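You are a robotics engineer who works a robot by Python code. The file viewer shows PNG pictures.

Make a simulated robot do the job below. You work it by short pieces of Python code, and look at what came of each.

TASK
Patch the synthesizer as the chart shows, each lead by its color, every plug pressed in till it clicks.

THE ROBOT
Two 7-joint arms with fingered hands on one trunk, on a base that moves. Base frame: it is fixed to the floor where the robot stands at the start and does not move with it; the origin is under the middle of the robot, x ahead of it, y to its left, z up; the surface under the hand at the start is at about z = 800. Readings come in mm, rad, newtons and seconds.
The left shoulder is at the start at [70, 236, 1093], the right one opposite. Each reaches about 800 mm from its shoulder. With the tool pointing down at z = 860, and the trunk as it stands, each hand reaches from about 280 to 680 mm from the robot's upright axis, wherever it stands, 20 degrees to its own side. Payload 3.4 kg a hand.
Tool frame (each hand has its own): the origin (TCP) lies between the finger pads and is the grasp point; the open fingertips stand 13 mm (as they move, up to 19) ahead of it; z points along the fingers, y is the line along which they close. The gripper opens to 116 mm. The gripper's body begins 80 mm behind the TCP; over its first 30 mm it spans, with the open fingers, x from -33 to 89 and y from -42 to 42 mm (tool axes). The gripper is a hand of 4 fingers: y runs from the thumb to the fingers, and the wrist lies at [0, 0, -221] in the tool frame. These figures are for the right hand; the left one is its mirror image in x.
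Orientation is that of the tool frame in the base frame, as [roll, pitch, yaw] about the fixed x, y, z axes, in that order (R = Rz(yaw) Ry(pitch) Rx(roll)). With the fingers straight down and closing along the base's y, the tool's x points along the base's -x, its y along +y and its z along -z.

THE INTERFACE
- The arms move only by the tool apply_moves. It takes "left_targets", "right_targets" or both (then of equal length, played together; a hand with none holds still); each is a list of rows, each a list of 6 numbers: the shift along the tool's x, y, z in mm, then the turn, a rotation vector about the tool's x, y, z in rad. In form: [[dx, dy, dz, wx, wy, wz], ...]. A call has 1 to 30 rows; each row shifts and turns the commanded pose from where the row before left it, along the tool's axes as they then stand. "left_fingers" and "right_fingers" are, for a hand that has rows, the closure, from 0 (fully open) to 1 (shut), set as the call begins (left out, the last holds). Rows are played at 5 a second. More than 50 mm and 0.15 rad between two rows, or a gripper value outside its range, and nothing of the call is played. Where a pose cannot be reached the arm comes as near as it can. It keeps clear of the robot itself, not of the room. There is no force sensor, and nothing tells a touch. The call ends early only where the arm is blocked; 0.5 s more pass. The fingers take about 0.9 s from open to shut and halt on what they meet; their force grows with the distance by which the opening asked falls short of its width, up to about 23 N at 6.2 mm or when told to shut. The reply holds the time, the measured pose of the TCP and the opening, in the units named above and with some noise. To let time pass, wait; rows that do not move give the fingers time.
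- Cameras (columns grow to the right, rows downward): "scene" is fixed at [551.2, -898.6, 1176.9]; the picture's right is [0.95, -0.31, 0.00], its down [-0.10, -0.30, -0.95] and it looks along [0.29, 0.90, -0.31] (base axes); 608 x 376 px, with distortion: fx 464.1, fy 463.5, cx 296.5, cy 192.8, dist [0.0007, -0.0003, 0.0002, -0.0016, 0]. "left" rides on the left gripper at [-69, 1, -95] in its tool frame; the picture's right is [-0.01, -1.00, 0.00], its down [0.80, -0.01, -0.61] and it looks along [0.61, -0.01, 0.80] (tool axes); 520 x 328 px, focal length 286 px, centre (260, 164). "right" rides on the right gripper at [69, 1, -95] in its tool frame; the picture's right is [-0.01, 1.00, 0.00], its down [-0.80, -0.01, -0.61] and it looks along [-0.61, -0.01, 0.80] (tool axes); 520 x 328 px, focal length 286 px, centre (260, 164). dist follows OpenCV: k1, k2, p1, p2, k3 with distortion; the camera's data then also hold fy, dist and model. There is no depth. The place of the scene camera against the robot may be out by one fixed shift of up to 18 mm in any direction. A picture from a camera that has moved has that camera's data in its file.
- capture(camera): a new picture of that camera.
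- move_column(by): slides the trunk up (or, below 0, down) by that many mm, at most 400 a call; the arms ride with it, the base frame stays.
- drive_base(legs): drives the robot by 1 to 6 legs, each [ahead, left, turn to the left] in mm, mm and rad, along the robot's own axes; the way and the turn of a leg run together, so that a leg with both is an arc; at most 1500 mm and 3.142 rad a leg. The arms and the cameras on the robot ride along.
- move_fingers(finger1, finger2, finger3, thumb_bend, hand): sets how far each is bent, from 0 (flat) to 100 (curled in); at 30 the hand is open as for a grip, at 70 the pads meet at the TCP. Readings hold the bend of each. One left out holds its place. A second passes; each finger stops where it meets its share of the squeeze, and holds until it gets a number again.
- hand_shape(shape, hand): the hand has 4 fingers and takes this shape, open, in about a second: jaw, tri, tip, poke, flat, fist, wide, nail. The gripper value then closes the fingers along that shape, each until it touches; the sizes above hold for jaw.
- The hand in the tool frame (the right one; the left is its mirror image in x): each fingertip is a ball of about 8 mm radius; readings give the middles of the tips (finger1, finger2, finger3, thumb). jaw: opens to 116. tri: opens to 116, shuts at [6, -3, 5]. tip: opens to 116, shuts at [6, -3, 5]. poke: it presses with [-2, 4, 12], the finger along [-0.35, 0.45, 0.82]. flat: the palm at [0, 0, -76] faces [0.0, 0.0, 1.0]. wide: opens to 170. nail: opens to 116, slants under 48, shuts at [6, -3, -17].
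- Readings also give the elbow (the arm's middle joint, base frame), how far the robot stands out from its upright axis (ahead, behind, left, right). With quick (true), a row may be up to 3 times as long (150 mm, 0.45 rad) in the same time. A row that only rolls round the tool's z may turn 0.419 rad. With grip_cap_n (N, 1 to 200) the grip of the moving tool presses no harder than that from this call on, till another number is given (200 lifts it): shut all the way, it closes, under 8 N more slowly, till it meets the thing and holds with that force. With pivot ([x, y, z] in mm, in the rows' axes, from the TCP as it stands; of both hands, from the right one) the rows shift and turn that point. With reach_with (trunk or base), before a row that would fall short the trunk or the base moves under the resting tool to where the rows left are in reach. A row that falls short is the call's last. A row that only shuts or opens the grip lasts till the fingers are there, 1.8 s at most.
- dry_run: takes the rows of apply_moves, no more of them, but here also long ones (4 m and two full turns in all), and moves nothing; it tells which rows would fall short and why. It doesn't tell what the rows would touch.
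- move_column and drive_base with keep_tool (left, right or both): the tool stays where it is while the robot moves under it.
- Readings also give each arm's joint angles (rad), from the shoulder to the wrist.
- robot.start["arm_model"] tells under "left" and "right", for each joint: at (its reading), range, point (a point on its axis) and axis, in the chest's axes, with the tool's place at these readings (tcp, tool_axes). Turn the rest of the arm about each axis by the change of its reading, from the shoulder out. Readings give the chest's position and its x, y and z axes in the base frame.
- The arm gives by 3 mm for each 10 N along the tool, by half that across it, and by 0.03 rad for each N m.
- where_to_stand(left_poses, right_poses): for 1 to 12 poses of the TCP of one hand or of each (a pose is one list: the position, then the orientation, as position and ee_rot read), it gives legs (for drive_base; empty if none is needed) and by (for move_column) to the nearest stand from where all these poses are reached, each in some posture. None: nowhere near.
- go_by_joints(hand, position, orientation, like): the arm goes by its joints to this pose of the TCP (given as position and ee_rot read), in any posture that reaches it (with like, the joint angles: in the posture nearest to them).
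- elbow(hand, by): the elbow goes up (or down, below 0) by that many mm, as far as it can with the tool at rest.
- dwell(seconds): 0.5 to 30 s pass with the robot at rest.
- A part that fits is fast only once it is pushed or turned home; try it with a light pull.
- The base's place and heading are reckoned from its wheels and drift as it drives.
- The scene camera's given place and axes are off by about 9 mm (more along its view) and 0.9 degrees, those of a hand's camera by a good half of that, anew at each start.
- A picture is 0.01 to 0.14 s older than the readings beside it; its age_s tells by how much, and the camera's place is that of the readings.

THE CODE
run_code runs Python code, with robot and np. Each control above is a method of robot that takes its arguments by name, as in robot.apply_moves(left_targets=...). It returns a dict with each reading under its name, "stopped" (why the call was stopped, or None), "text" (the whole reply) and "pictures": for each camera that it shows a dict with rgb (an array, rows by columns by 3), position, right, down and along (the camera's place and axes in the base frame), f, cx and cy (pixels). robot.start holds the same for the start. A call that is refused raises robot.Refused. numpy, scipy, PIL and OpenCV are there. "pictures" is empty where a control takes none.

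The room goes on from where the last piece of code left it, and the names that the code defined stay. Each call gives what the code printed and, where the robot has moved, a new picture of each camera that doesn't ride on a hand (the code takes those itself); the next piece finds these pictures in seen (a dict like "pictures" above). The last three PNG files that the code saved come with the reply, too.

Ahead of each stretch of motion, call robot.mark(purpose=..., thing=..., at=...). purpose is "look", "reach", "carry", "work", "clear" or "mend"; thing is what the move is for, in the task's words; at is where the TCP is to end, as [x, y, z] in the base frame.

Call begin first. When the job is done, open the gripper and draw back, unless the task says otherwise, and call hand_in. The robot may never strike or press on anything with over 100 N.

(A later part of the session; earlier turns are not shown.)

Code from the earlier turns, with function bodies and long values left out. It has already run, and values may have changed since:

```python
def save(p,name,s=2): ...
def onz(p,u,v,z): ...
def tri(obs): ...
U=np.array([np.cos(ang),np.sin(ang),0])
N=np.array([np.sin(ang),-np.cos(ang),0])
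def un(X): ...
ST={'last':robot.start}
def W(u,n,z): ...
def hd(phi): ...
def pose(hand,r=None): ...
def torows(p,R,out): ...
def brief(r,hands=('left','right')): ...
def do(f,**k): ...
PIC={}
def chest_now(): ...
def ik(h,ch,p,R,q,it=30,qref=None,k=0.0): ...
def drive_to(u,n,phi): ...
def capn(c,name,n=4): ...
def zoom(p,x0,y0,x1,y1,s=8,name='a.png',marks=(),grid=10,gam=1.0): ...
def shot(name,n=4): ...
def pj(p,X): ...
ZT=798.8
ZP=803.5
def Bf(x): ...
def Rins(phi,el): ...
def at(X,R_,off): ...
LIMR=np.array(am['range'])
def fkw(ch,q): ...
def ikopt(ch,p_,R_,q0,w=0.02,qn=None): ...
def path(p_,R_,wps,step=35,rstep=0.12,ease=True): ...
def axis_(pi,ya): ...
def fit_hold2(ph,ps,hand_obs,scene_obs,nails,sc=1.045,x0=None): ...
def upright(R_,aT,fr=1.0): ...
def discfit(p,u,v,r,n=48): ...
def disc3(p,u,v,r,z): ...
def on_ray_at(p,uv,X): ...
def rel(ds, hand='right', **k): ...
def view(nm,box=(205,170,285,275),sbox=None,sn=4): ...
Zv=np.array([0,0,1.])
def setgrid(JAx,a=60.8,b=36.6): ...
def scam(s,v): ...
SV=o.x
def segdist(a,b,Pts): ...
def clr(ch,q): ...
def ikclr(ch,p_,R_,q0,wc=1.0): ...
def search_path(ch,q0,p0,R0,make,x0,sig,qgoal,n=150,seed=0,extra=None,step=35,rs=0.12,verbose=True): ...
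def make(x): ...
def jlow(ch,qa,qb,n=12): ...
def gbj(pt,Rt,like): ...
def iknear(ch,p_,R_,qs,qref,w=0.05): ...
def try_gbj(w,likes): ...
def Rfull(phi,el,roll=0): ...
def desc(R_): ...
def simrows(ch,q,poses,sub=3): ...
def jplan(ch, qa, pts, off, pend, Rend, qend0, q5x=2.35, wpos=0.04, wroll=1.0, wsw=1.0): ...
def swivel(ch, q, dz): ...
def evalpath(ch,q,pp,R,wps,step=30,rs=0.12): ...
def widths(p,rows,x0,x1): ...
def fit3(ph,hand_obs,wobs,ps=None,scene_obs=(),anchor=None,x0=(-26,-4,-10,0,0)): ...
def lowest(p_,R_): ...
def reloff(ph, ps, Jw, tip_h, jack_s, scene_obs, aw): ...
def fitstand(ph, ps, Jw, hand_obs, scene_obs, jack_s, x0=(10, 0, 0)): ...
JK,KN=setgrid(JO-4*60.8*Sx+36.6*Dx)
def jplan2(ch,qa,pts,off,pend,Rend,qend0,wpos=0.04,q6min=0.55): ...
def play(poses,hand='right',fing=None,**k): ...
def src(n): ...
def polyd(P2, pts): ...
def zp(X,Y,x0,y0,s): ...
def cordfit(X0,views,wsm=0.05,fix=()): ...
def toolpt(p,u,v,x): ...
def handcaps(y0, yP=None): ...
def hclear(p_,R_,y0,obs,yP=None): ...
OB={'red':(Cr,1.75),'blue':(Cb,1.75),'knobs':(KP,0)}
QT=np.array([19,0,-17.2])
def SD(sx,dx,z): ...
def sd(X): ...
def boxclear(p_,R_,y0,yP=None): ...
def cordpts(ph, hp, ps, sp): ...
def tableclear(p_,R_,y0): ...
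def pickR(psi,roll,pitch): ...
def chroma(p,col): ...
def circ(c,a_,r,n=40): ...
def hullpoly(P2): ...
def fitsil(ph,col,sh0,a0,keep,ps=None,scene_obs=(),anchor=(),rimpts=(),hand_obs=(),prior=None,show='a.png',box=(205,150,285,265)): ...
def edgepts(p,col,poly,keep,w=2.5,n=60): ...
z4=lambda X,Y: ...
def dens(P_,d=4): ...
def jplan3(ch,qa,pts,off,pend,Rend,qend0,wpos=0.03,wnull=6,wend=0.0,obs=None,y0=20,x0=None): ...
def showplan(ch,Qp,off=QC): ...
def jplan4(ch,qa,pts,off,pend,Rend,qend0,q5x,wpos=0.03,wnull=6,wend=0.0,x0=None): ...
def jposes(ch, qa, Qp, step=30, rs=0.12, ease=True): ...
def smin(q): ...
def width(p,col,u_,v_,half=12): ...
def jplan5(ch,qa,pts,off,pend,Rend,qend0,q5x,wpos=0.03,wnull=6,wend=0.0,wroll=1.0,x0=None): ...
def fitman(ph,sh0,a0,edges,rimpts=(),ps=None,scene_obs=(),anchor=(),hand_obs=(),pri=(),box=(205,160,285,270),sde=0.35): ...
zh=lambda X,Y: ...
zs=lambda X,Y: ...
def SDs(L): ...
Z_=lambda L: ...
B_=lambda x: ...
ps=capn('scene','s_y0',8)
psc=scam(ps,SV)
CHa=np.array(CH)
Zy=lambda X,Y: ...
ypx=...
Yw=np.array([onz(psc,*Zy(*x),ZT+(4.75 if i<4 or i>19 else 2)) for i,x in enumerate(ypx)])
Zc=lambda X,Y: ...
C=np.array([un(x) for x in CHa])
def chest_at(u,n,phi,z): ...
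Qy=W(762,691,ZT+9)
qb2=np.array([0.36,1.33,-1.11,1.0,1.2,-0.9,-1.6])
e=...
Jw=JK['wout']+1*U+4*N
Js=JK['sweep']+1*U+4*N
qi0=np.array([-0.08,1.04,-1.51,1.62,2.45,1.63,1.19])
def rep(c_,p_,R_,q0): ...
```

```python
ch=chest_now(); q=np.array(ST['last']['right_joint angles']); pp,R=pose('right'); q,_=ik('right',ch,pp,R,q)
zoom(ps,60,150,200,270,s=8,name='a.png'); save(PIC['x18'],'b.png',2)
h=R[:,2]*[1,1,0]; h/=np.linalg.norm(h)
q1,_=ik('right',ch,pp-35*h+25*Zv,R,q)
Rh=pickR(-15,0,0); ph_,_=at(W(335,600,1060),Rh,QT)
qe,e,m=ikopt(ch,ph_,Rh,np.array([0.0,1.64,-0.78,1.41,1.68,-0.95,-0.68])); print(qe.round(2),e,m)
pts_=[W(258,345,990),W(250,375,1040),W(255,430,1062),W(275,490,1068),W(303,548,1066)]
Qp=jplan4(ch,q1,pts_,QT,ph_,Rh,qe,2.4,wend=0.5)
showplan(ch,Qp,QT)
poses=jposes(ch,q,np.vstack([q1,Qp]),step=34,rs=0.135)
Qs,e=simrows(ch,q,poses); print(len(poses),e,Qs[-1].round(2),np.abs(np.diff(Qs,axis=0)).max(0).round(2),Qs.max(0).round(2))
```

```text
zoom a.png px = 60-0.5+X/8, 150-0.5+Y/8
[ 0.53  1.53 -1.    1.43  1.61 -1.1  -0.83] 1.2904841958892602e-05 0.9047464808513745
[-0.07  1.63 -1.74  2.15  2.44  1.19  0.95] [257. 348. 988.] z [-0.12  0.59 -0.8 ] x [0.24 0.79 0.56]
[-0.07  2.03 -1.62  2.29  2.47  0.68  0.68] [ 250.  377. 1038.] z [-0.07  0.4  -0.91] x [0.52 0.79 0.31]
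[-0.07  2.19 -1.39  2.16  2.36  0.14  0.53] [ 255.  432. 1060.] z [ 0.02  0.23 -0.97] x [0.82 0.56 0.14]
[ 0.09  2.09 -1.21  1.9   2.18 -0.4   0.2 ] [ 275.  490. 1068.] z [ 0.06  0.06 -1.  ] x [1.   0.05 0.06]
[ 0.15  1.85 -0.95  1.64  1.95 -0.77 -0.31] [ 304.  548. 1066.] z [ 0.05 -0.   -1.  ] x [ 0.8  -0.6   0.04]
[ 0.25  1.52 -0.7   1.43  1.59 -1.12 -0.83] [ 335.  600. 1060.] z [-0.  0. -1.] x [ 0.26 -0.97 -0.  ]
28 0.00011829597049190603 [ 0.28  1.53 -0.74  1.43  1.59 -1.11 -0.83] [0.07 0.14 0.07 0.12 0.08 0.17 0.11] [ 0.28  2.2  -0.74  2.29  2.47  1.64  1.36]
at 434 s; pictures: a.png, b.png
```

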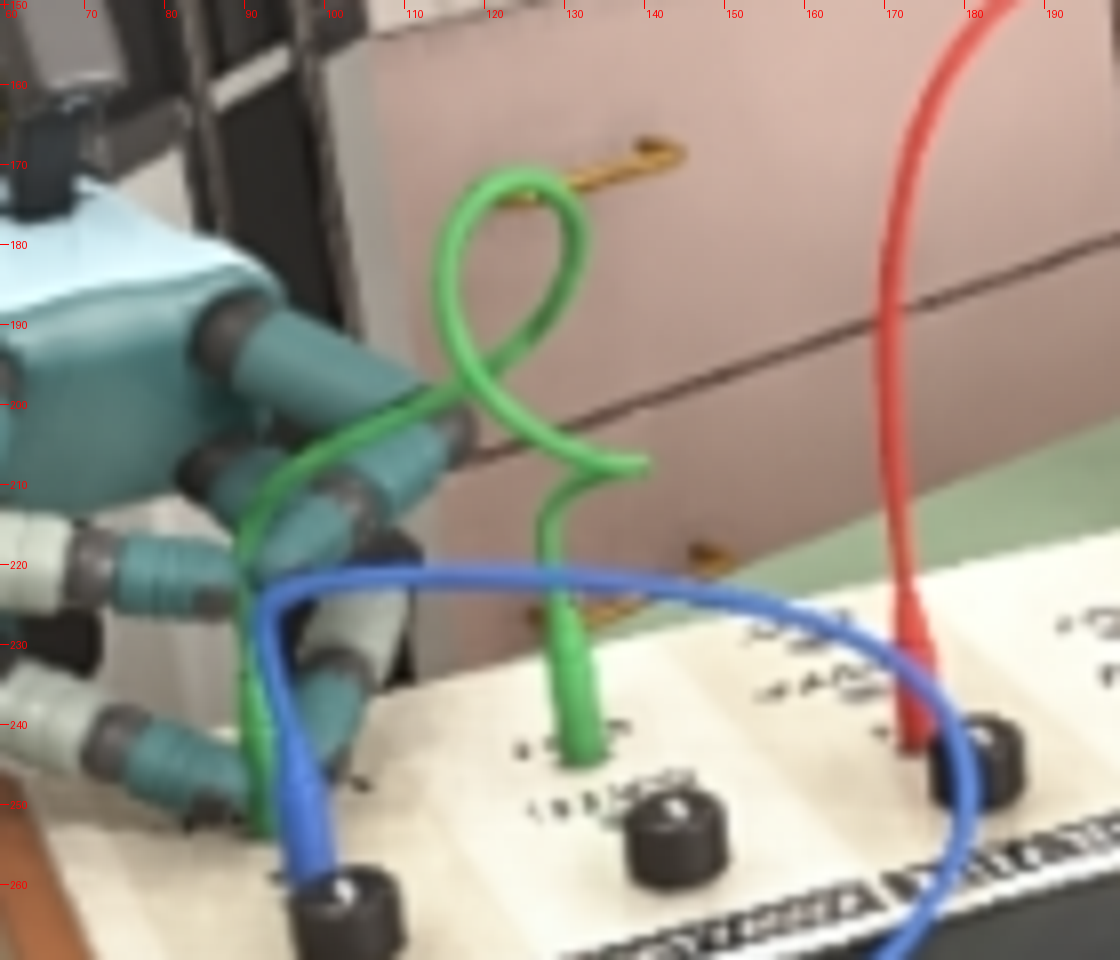

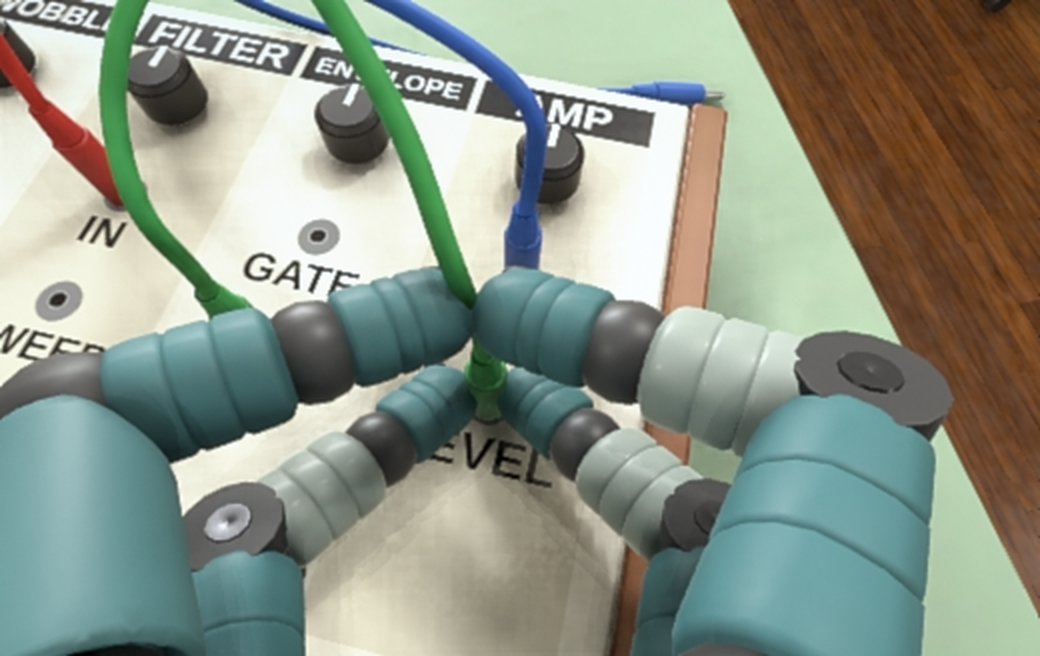

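```python
robot.mark(purpose='clear',thing='green plug in AMP LEVEL',at=[float(x) for x in poses[1][0]])
r=do(robot.apply_moves,right_targets=[[0,0,0,0,0,0]],right_fingers=0.7)
print(r['t'],r['right_fingertips'])
ph=shot('y1',1); ps=capn('scene','s_y1',1); save(ph,'a.png',2); zoom(ps,60,150,200,270,s=6,name='b.png')
```

```text
434.9 [[18.7, 25.2, -16.8], [-18.9, 23.9, -18.2], [-19.8, -24.4, -18.1], [18.6, -25.5, -16.5]]
zoom b.png px = 60-0.5+X/6, 150-0.5+Y/6
at 435 s; pictures: scene, a.png, b.png
```

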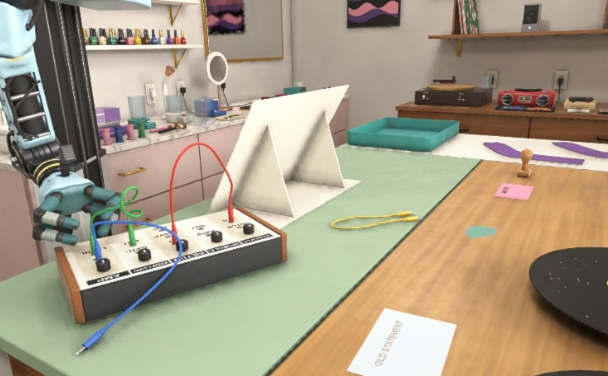

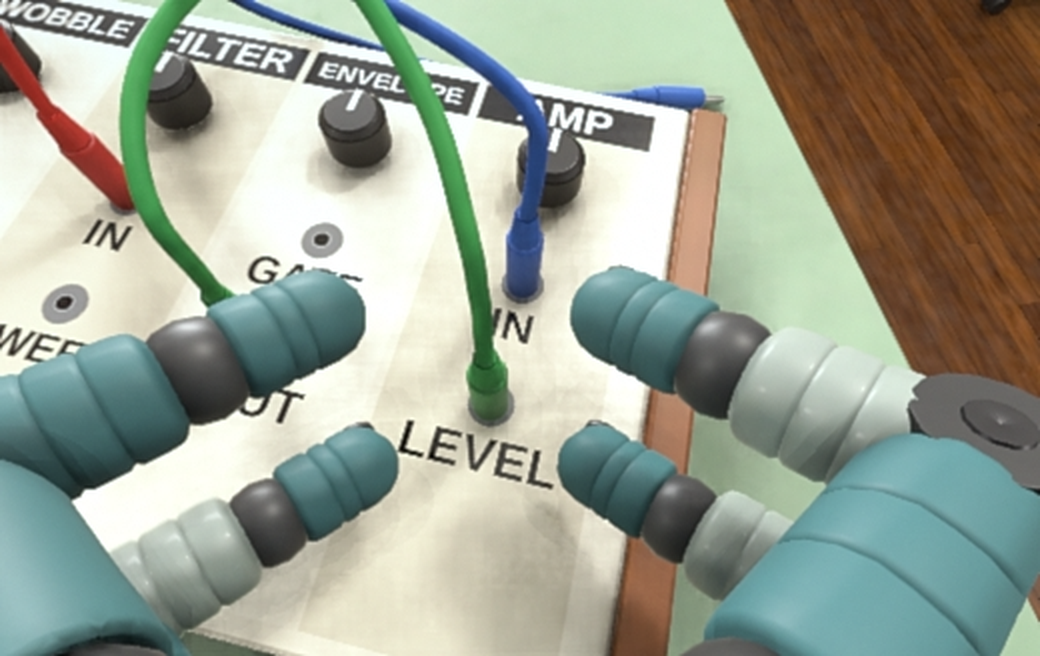

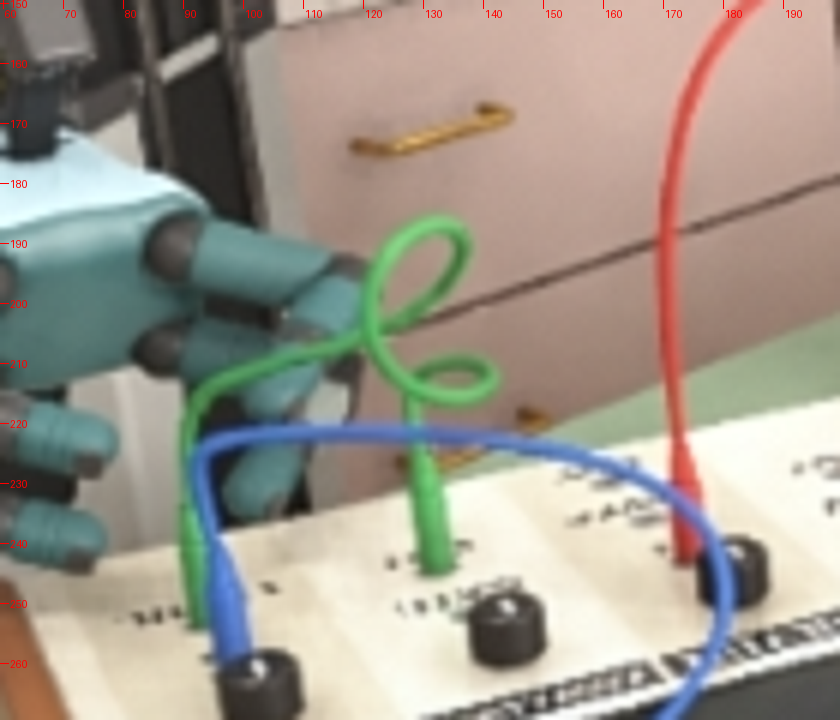

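```python
pp,R=pose('right')
robot.mark(purpose='reach',thing='plug of the yellow lead',at=[float(x) for x in at(Qy,pickR(45,0,0),QT)[0]])
r=play(poses)
ph=shot('y2',2); save(ph,'a.png',2); brief(r)
print(r['stands out'])
```

```text
t 441.1 None [ 328.4  619.9 1043.5] [ 330.1  618.3 1042.8] [0.339, 1.543, -0.81, 1.435, 1.607, -1.1, -0.833]
t 441.1 stopped None base [459.0, 373.7, -0.29] chest [459.1, 378.1, 1422.0]
left p [1074.8  539.2 1430.4] un [1174.61  257.36 1430.4 ] gap 115.7 q [1.318, 1.73, -1.199, 2.087, -1.066, 0.258, -1.981] elb un [1045.   -249.19 1437.7 ]
right p [ 645.3 -275.1 1043.5] un [ 328.37  619.89 1043.5 ] gap 34.2 q [0.339, 1.543, -0.81, 1.435, 1.607, -1.1, -0.833] elb un [ 229.38  362.68 1401.1 ]
[593.0, 263.0, 572.0, 644.0]
at 441 s; pictures: scene, a.png
```

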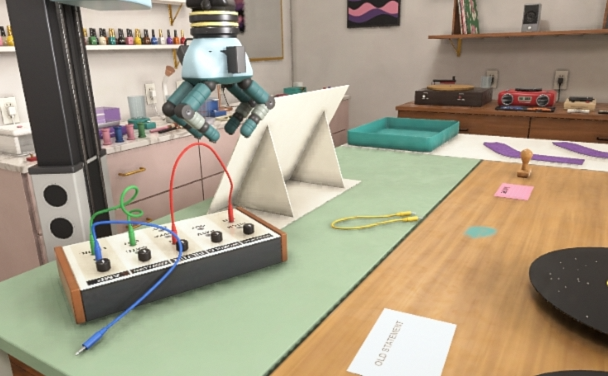

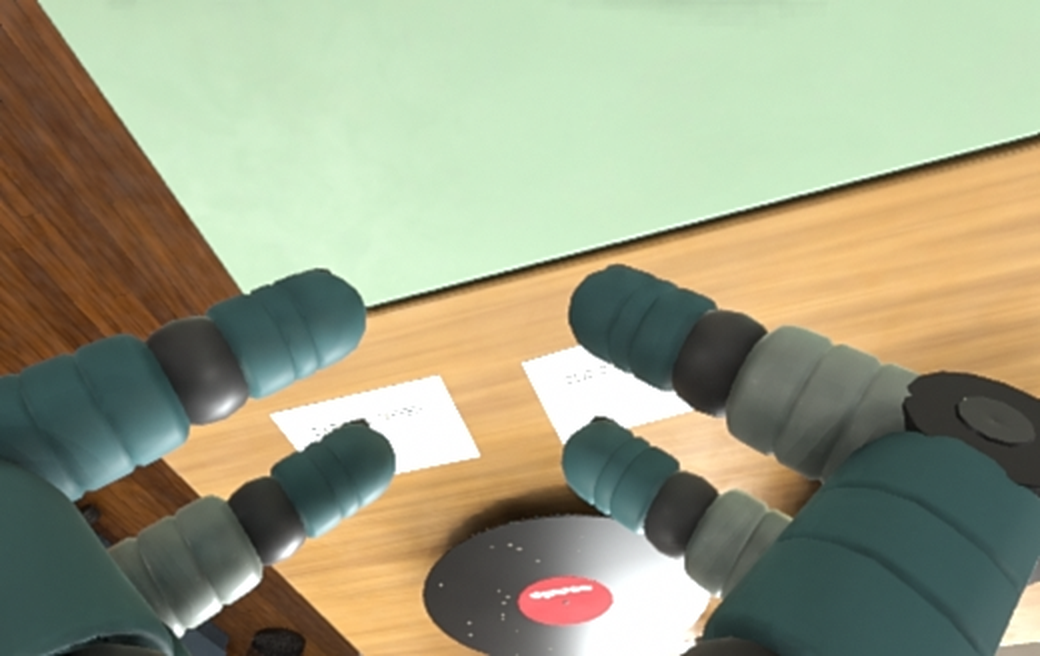

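```python
q=np.array(ST['last']['right_joint angles'])
def simstage(u_,phi,ztr,verbose=False):
    c0=chest_at(u_,-2,phi,1422); p0,R0,_=fkw(c0,q)
    dz=1422-ztr
    hov=at(Qy+(dz+45)*Zv,pickR(45,0,0),QT)
    P1=path(p0,R0,[hov],34,0.13); Q1,e1=simrows(c0,q,P1,sub=2)
    c1=(c0[0]-dz*Zv,c0[1])
    P2=path(hov[0]-dz*Zv,hov[1],[at(Qy,pickR(45,0,0),QT)],25,0.1); Q2,e2=simrows(c1,Q1[-1],P2,sub=2)
    w=[at(Qy+25*Zv,pickR(45,0,0),QT),at(W(700,705,850),pickR(-5,0,0),QT),at(W(630,680,875),pickR(-55,0,0),QT),at(W(570,610,892),pickR(-95,0,0),QT),at(SD(28,-60,885),pickR(-114.5,0,0),QT),at(SD(28,-60,862),pickR(-114.5,0,-18),QT)]
    P3=path(*P2[-1],w,30,0.13); Q3,e3=simrows(c1,Q2[-1],P3,sub=2)
    mm=lambda Q:np.minimum(Q-LIMR[:,0],LIMR[:,1]-Q).min().round(2)
    print(u_,phi,ztr,'after drive Q',un(p0+R0@QT).round(0),'e %.3f %.3f %.3f'%(e1,e2,e3),'marg',mm(Q1),mm(Q2),mm(Q3),'clr',np.min([clr(c0,x) for x in Q1],0).round(0),np.min([clr(c1,x) for x in Q2],0).round(0),np.min([clr(c1,x) for x in Q3],0).round(0),Q2[-1].round(2),Q3[-1].round(2))
for a in [(600,62,1240),(620,62,1240),(620,66,1250),(640,64,1250),(640,68,1270)]: simstage(*a)
```

```text
600 62 1240 after drive Q [ 646.  655. 1062.] e 0.000 0.000 0.000 marg 0.65 0.58 0.41 clr [257. 250. 215.] [ 60.  60. 239.] [ 66.  66. 116.] [ 0.81  0.83 -0.84  0.62  1.19 -1.25 -1.61] [-0.27  2.03 -0.84  1.89  1.88 -0.73  1.49]
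620 62 1240 after drive Q [ 666.  655. 1062.] e 0.000 0.000 0.000 marg 0.67 0.69 0.39 clr [261. 253. 215.] [ 62.  62. 239.] [ 69.  68. 116.] [ 0.74  0.91 -0.83  0.73  1.22 -1.25 -1.58] [-0.34  2.09 -0.87  1.9   1.98 -0.63  1.4 ]
620 66 1250 after drive Q [ 712.  650. 1062.] e 0.000 0.000 0.000 marg 0.74 0.75 0.4 clr [269. 256. 211.] [ 76.  75. 239.] [ 84.  84. 116.] [ 0.62  1.01 -0.81  0.79  1.31 -1.19 -1.57] [-0.54  2.16 -0.91  1.88  2.28 -0.44  1.18]
640 64 1250 after drive Q [ 709.  653. 1062.] e 0.000 0.000 0.000 marg 0.73 0.75 0.41 clr [268. 255. 213.] [ 76.  75. 239.] [ 84.  83. 116.] [ 0.62  1.02 -0.81  0.82  1.31 -1.19 -1.57] [-0.53  2.15 -0.91  1.88  2.25 -0.45  1.18]
640 68 1270 after drive Q [ 754.  646. 1062.] e 0.000 0.000 0.000 marg 0.84 0.76 0.17 clr [275. 253. 207.] [ 97.  93. 239.] [107. 103. 116.] [ 0.51  1.08 -0.82  0.8   1.42 -1.11 -1.6 ] [-0.71  2.13 -0.92  1.83  2.6  -0.32  0.89]
at 441 s; pictures: none, as the robot has not moved
```

```python
robot.mark(purpose='reach',thing='plug of the yellow lead',at=[float(x) for x in at(Qy,pickR(45,0,0),QT)[0]])
r=drive_to(630,-2,66)
ph=shot('y3',3); save(ph,'a.png',2)
```

```text
[29.37 25.05] 0.5517993877991494
t 443.5 stopped None base [487.8, 401.6, 0.257] chest [488.9, 401.8, 1421.6]
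left p [ 932.1  856.9 1430.4] un [1263.64  -79.35 1430.4 ] gap 115.7 q [1.318, 1.73, -1.199, 2.087, -1.066, 0.258, -1.981] elb un [ 894.49 -445.32 1435.8 ]
right p [ 983.9  -61.8 1042.3] un [ 725.74  667.22 1042.3 ] gap 34.2 q [0.339, 1.543, -0.81, 1.435, 1.606, -1.1, -0.831] elb un [ 509.64  496.47 1400.3 ]
base un [631.83  -5.12   0.  ] 65.72501533486215 [593.0, 263.0, 572.0, 643.0]
at 444 s; pictures: scene, a.png
```

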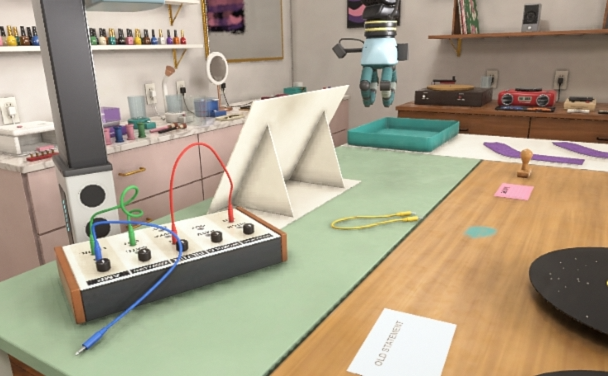

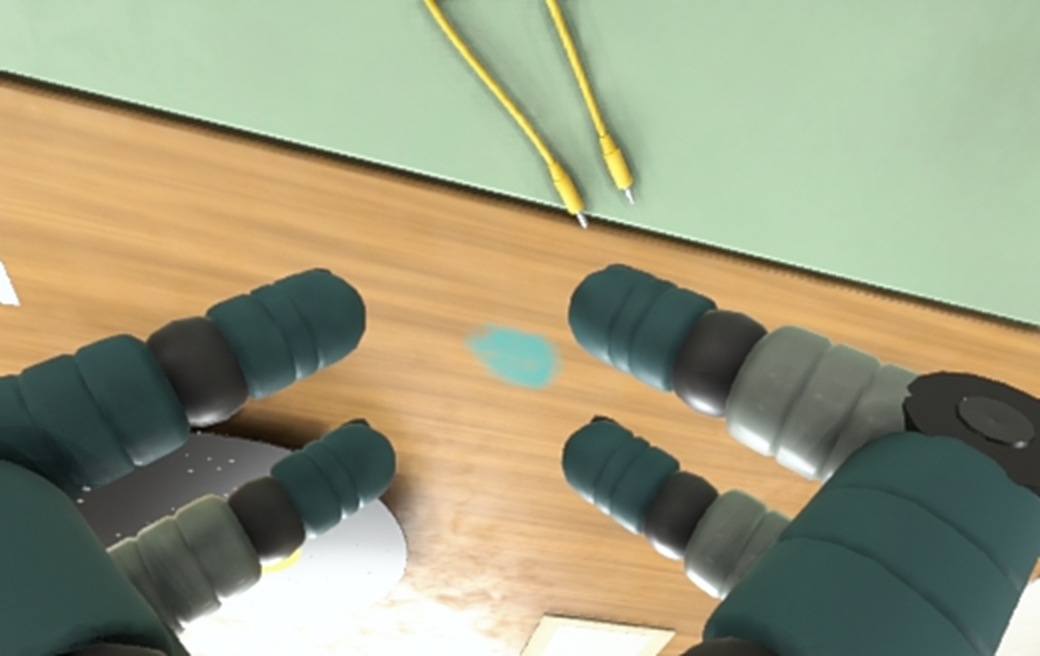

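```python
zoom(ph,205,0,335,125,s=8,name='a.png',grid=10)
```

```text
zoom a.png px = 205-0.5+X/8, 0-0.5+Y/8
at 444 s; pictures: a.png
```

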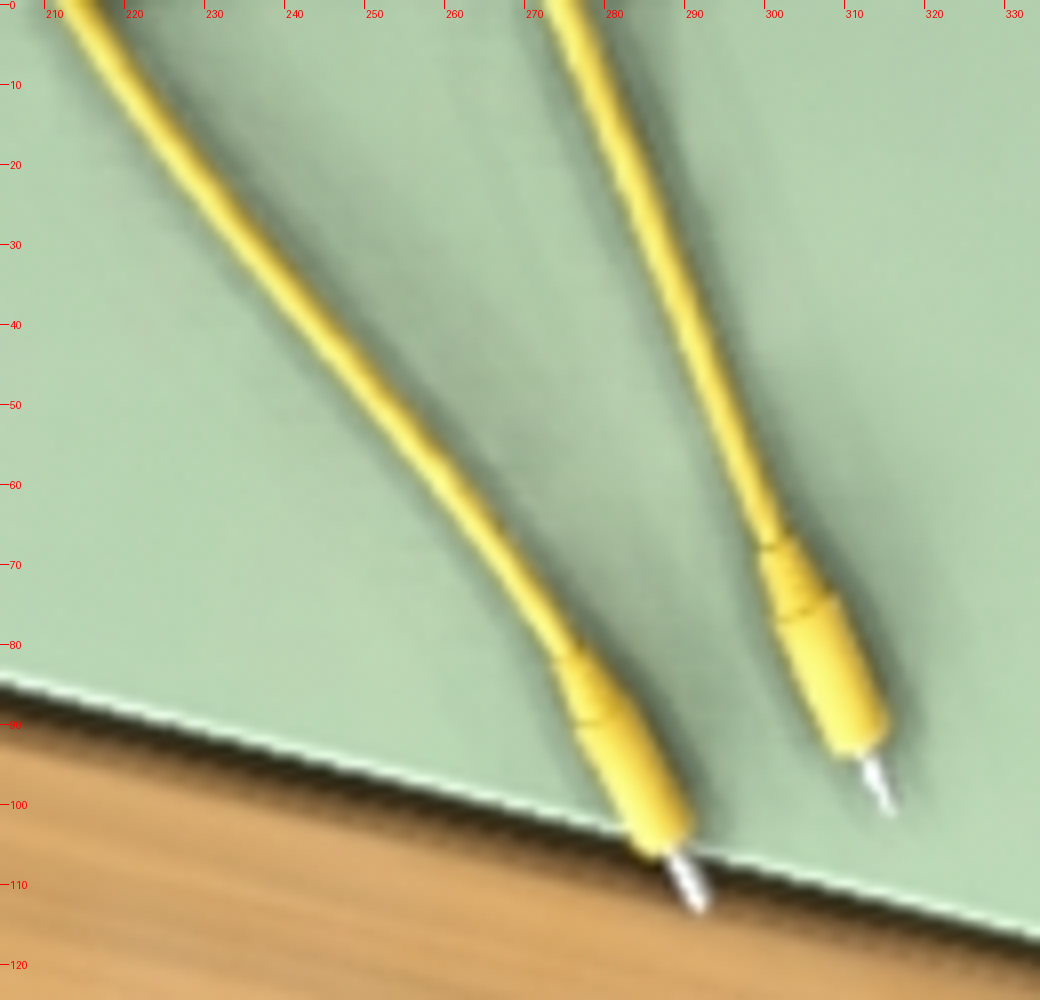

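```python
Zq=lambda X,Y:zp(X,Y,205,0,8)
YB=np.array([onz(ph,*Zq(*x),z_) for x,z_ in [((703,910),ZP),((664,835),ZP),((603,703),ZP),((570,652),ZP),((500,550),ZT+3),((430,460),ZT+2),((300,295),ZT+2),((180,140),ZT+2),((80,5),ZT+2)]])
YA=np.array([onz(ph,*Zq(*x),z_) for x,z_ in [((892,812),ZP),((862,738),ZP),((805,603),ZP),((778,540),ZP),((730,420),ZT+3),((650,215),ZT+2),((565,5),ZT+2)]])
print([un(x).round(1)[:2].tolist() for x in YB]); print([un(x).round(1)[:2].tolist() for x in YA])
print('edge',un(onz(ph,*Zq(0,680),ZT)).round(1),un(onz(ph,*Zq(1040,938),ZT)).round(1),'far side of dark band',un(onz(ph,*Zq(0,722),ZT)).round(1))
ps=capn('scene','s_y3',4); psc=scam(ps,SV)
X,e=tri([(ph,257.5,178),(psc,480.5,231.8)]); print('stain',un(X),e)
X,e=tri([(ph,*Zq(603,703)),(psc,*Zy(962,265))]); print('B shoulder',un(X),e)
p2=PIC['y2']
X,e=tri([(p2,135.5,206.3),(PIC['x2'],249,316)]); print('paper corner',un(X),e)
zoom(ps,380,180,520,280,s=7,name='a.png')
```

```text
[[802.9, 748.6], [792.5, 737.6], [776.4, 719.2], [769.1, 712.8], [754.8, 701.3], [741.5, 691.8], [718.3, 674.9], [698.4, 660.2], [682.9, 648.1]]
[[826.0, 724.4], [816.8, 714.1], [800.6, 696.4], [793.4, 688.6], [781.1, 674.8], [761.7, 652.4], [743.1, 631.6]]
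edge [686.5 741.9 798.8] [860.1 741.  798.8] far side of dark band [687.6 748.7 798.8]
stain [787.45 866.43 802.29] [array([-0.2, -1.2]), array([ 0.8, -0.6])]
B shoulder [775.85 718.19 805.05] [array([-0.1, -0.4]), array([ 0.2, -0.1])]
paper corner [ 69.47 827.06 806.32] [array([ 0.5, -0.1]), array([-0.5,  0.2])]
zoom a.png px = 380-0.5+X/7, 180-0.5+Y/7
at 444 s; pictures: a.png
```

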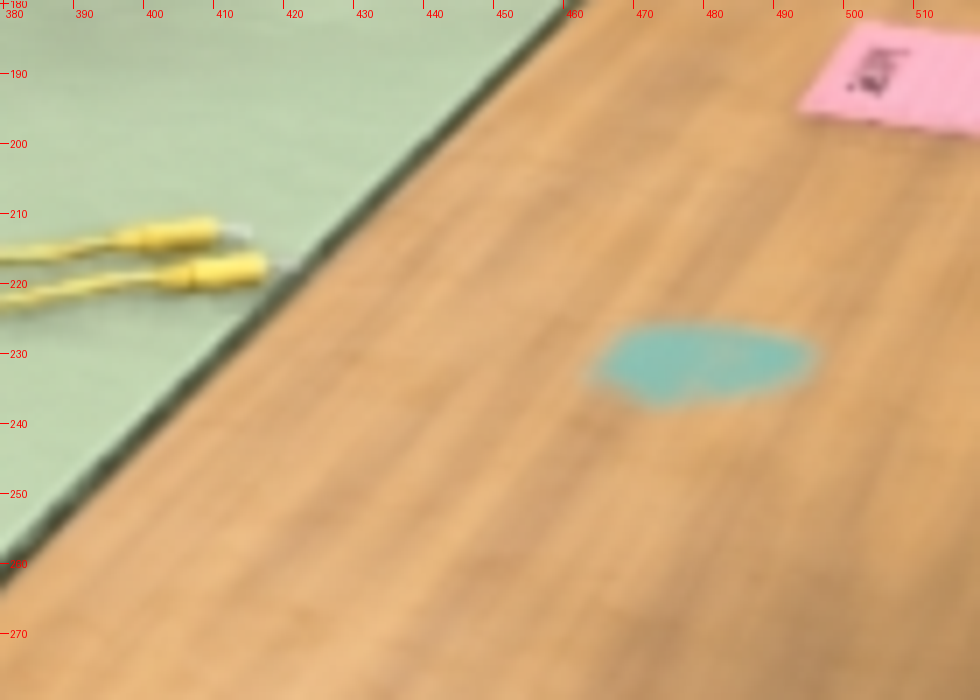

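```python
ch=chest_now(); q=np.array(ST['last']['right_joint angles']); pp,R=pose('right'); q,_=ik('right',ch,pp,R,q)
Ry=pickR(46,0,0); PT=np.array([-19,0,-17.2])
Xp=W(782.3,726,ZT+9)
hov=at(Xp+212*Zv,Ry,PT)
P1=path(pp,R,[hov],32,0.13); Q1,e1=simrows(ch,q,P1,sub=2)
c1=(ch[0]-160*Zv,ch[1]); qq,_=ik('right',c1,*at(Xp,Ry,PT),Q1[-1]); print(e1,Q1[-1].round(2),clr(c1,Q1[-1]),qq.round(2),clr(c1,qq))
r=play(P1,fing=0.84)
qn=np.array(r['right_joint angles']); print(clr(c1,qn))
if clr(c1,qn).min()>80:
    r=do(robot.move_column,by=-160); brief(r,('right',))
    ph=shot('y4',4); print(r['right_fingertips'],clr(chest_now(),np.array(r['right_joint angles'])))
    zoom(ph,150,0,330,200,s=5,name='a.png',grid=10,marks=[tuple(x) for x in pj(ph,YB[:6])])
```

```text
3.3103073938361675e-06 [ 0.61  1.14 -0.79  0.92  1.36 -1.26 -1.57] [110.07 108.7  247.86] [ 0.64  0.98 -0.81  0.67  1.33 -1.17 -1.68] [ 81.38  78.95 244.17]
t 445.4 None [ 767.2  713.1 1003.3] [ 768.6  712.8 1002.6] [0.583, 1.155, -0.775, 0.946, 1.372, -1.253, -1.562]
[112.7  110.66 246.01]
t 447.8 stopped None base [487.8, 401.6, 0.257] chest [488.7, 401.7, 1260.4]
right p [1045.4  -70.7  842.8] un [767.94 712.84 842.8 ] gap 18.5 q [0.599, 1.159, -0.796, 0.944, 1.382, -1.25, -1.562] elb un [ 576.36  498.13 1165.6 ]
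[[19.3, 16.9, -16.7], [-18.9, 16.6, -16.8], [-19.1, -16.2, -16.8], [18.9, -16.6, -17.1]] [113.1  111.17 247.02]
zoom a.png px = 150-0.5+X/5, 0-0.5+Y/5
at 448 s; pictures: scene, a.png
```

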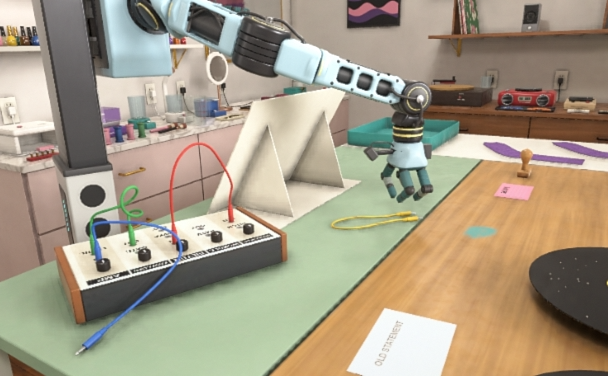

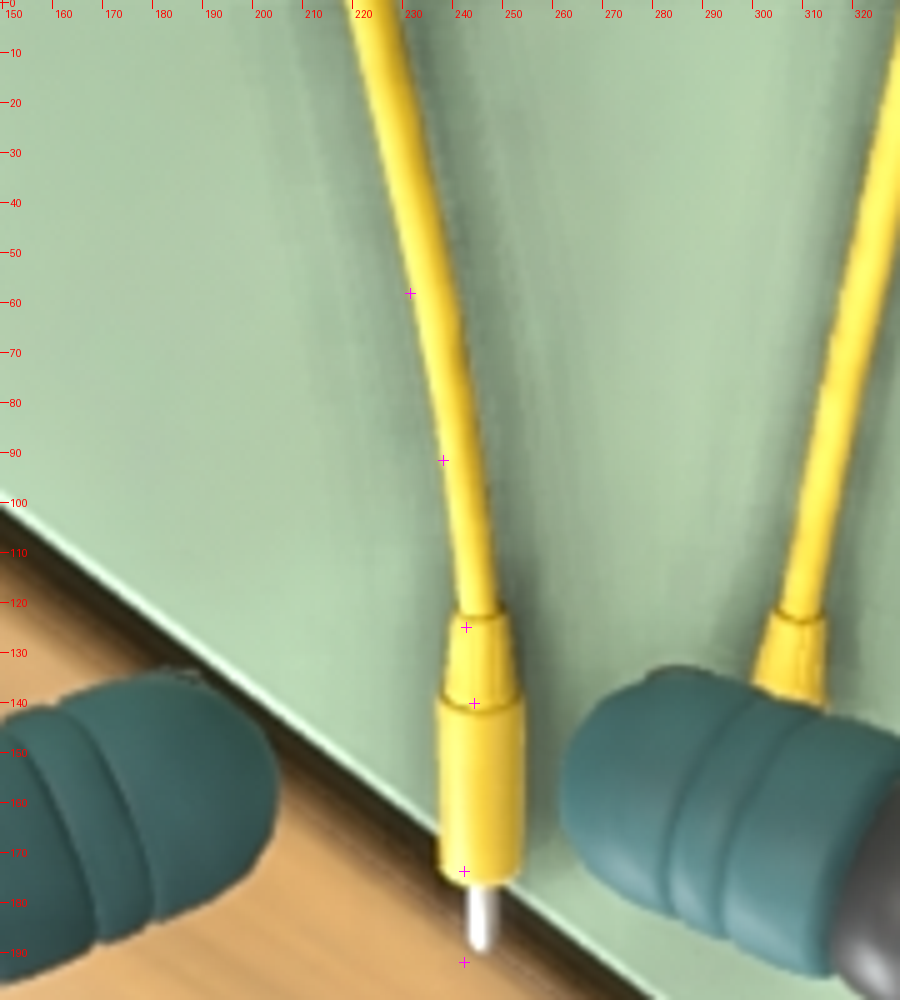

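```python
YB2=np.array([onz(ph,*x,z_) for x,z_ in [((245.5,189),ZP),((245.7,174),ZP),((245.7,139.3),ZP),((245.3,121.8),ZP),((241.8,90),ZT+3.5),((236.5,58),ZT+2.5)]])
print([un(x).round(1)[:2].tolist() for x in YB2])
aY=YB2[1]-YB2[2]; aY/=np.linalg.norm(aY); psiY=np.degrees(np.arctan2(aY@U,aY@N)); print(psiY)
Xp=YB2[2]+9*aY; dq=Xp-YB2[4]; dq[2]=0; psi=np.degrees(np.arctan2(dq@U,dq@N)); print(psi)
Ry=pickR(psi,0,0); pg,_=at(Xp,Ry,PT); pg[2]=790.0
pp,R=pose('right')
robot.mark(purpose='reach',thing='plug of the yellow lead',at=[float(x) for x in pg])
r=play(path(pp,R,[(pg+22*Zv,Ry),(pg,Ry)],14,0.06)[:],fing=0.86)
print(r['right_fingertips'],clr(chest_now(),np.array(r['right_joint angles'])))
ph=shot('y5',3); zoom(ph,150,80,330,280,s=5,name='a.png',grid=10)
```

```text
[[802.5, 745.4], [794.0, 736.3], [776.5, 718.3], [768.6, 710.5], [755.3, 699.3], [743.0, 689.9]]
44.0826351672294
47.10589392855651
t 449.2 None [768.6 712.5 792. ] [768.8 711.8 790. ] [0.616, 1.009, -0.81, 0.726, 1.335, -1.164, -1.669]
[[19.8, 16.3, -17.5], [-18.9, 15.8, -18.2], [-20.0, -15.7, -18.3], [19.0, -16.4, -17.5]] [ 83.04  80.61 241.63]
zoom a.png px = 150-0.5+X/5, 80-0.5+Y/5
at 449 s; pictures: scene, a.png
```

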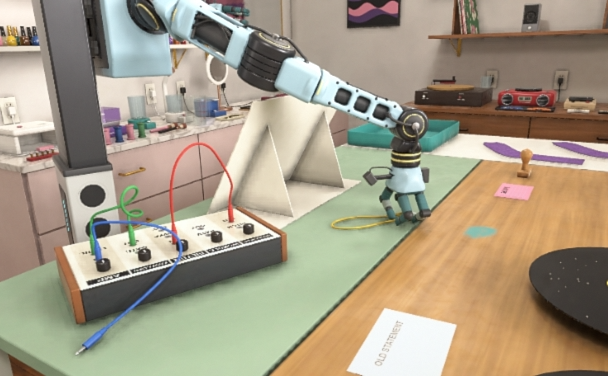

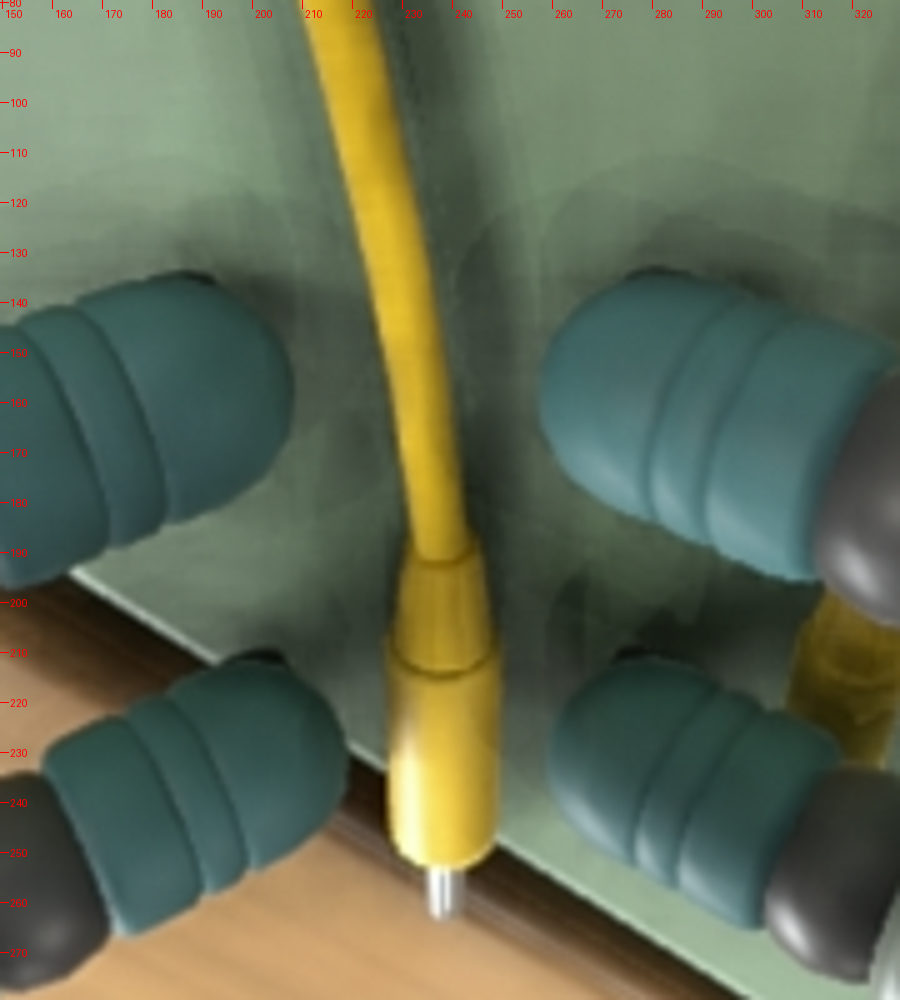

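```python
r=do(robot.apply_moves,right_targets=[[0,0,0,0,0,0]],right_fingers=1.0,grip_cap_n=20)
print(r['t'],r['right_fingertips'],un(np.array(r['right_position'])))
robot.mark(purpose='carry',thing='plug of the yellow lead',at=[float(x) for x in SD(10,-60,845)])
r=rel([5*Zv,8*Zv,8*Zv,6*Zv])
ph=shot('y6',2); ps=capn('scene','s_y6',3); zoom(ph,150,80,330,280,s=5,name='a.png',grid=10); zoom(ps,340,160,460,250,s=8,name='b.png')
```

```text
450.1 [[18.8, 9.6, -16.7], [-18.8, 12.4, -17.0], [-19.3, -11.1, -17.7], [18.2, -6.9, -16.2]] [768.92 710.03 792.2 ]
t 451.9 None un [769.2 710.9 817.2] tips [[18.6, 6.9, -18.2], [-19.1, 7.8, -17.6], [-19.3, -8.8, -17.7], [19.1, -6.0, -17.4]]
zoom a.png px = 150-0.5+X/5, 80-0.5+Y/5
zoom b.png px = 340-0.5+X/8, 160-0.5+Y/8
at 452 s; pictures: scene, a.png, b.png
```

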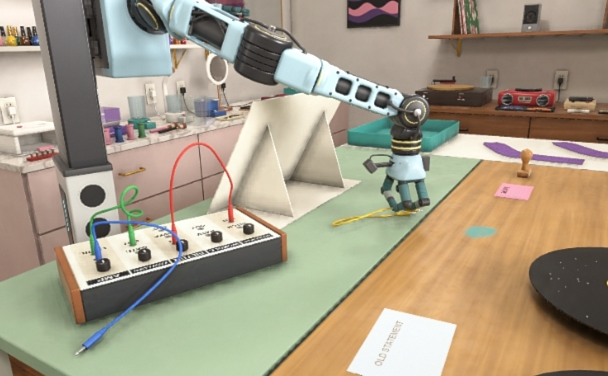

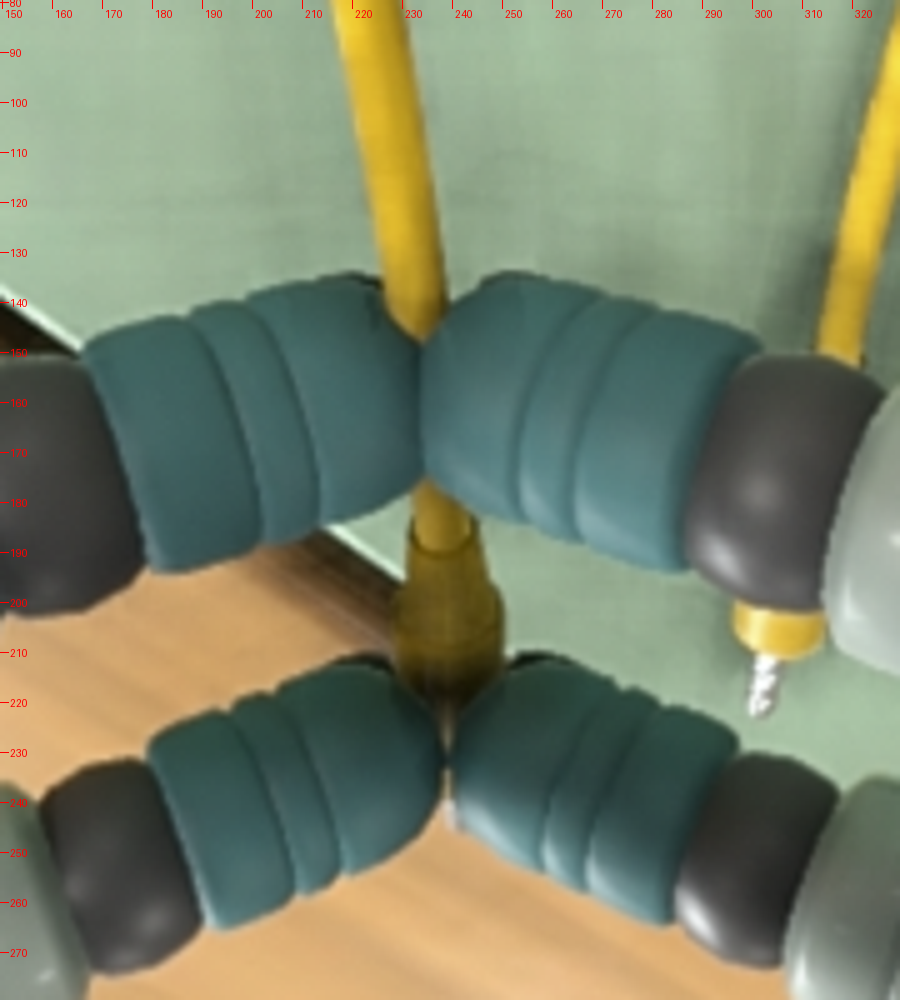

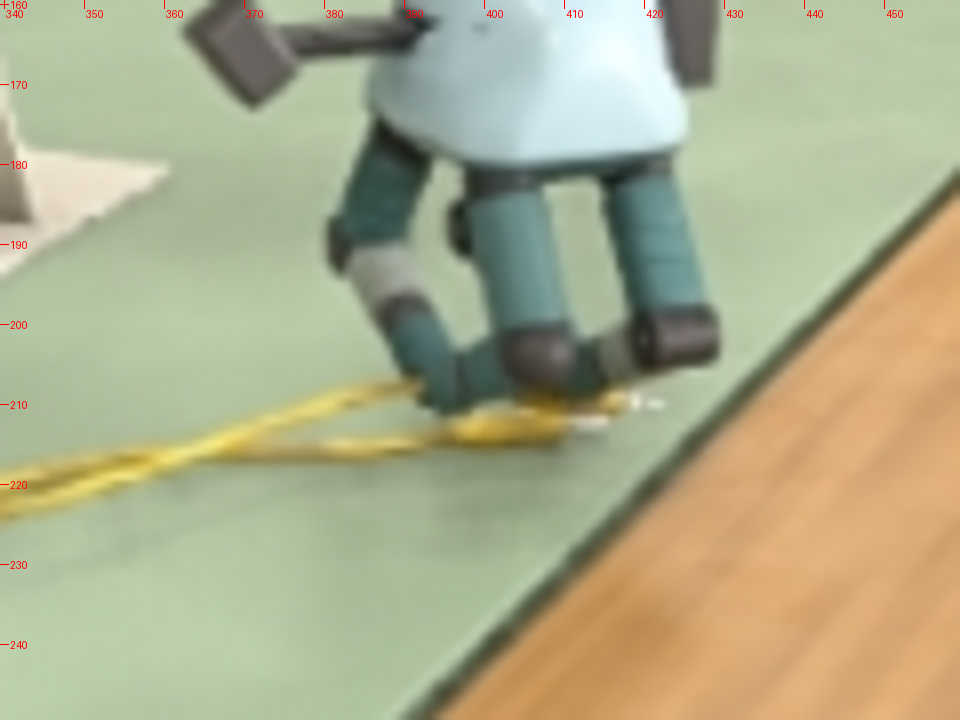

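```python
ch=chest_now(); q=np.array(ST['last']['right_joint angles']); pp,R=pose('right'); q,_=ik('right',ch,pp,R,q)
from scipy.interpolate import CubicSpline
def spl(P_,A_,off,step=22,rs=0.11):
    # smooth path of the point off through P_ with pickR angles A_
    P_=np.array(P_); A_=np.array(A_,float); t=np.r_[0,np.cumsum(np.linalg.norm(np.diff(P_,axis=0),axis=1)+1e-3)]
    cp=CubicSpline(t,P_,bc_type='natural'); ca=CubicSpline(t,A_,bc_type='natural'); ts=np.linspace(0,t[-1],80)
    return [at(cp(x),pickR(*ca(x)),off) for x in ts]
Q0=pp+R@QT
W_=spl([Q0,W(715,712,845),W(660,706,860),W(595,668,882),W(552,612,895),SD(33,-56,893)],[(psi,0,0),(18,0,0),(-15,0,0),(-55,0,0),(-88,0,0),(-112,0,0)],QT)
poses=path(pp,R,W_[1:],24,0.115)
Qs,e=simrows(ch,q,poses,sub=2); print(len(poses),e,Qs[-1].round(2),np.minimum(Qs-LIMR[:,0],LIMR[:,1]-Qs).min(0).round(2),np.min([clr(ch,x) for x in Qs],0),np.abs(np.diff(Qs,axis=0)).max(0).round(2))
print(min(hclear(*x,8,{'r':OB['red']})['r'] for x in poses),min(hclear(*x,8,{'k':OB['knobs']})['k'] for x in poses),min(boxclear(*x,8) for x in poses))
print(robot.dry_run(right_targets=torows(pp,R,poses)[:30])['text'][:200])
```

```text
26 0.00018644281154986744 [-0.07  2.16 -1.36  1.96  2.65 -0.22  0.55] [1.08 0.41 1.2  0.55 0.21 0.79 1.43] [ 97.07  95.72 124.39] [0.07 0.07 0.06 0.07 0.1  0.07 0.11]
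(np.float64(12.9), 'P-p') (np.float64(28.2), 'P+d') (np.float64(23.3), 'P-n')
every row is in reach
right fingertips at the last pose, as now bent (base frame): [[769.0, -113.0, 894.0], [733.0, -125.0, 894.0], [728.0, -110.0, 894.0], [765.0, -102.0, 894.0]]
at 452 s; pictures: scene
```

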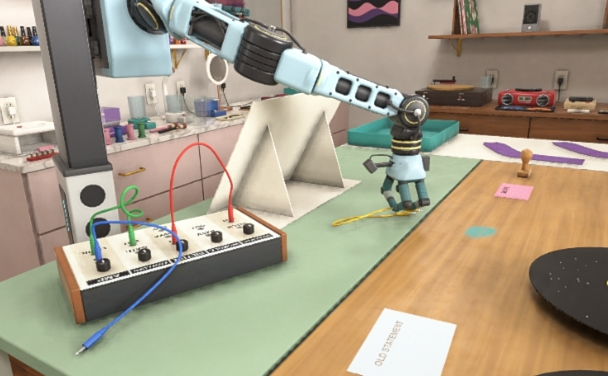

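```python
r=play(poses); print(r['right_fingertips'],clr(chest_now(),np.array(r['right_joint angles'])))
ph=shot('y7',2); ps=capn('scene','s_y7',2); save(ph,'a.png',2); zoom(ps,200,130,440,260,s=5,name='b.png',grid=20)
```

```text
t 457.9 None [511.8 557.7 876.2] [511.5 557.6 875.8] [0.01, 2.15, -1.405, 1.96, 2.485, -0.25, 0.686]
[[18.6, 5.9, -17.7], [-19.2, 5.5, -19.2], [-18.7, -4.7, -20.0], [19.0, -5.1, -17.9]] [287.65 132.64 126.56]
zoom b.png px = 200-0.5+X/5, 130-0.5+Y/5
at 458 s; pictures: scene, a.png, b.png
```

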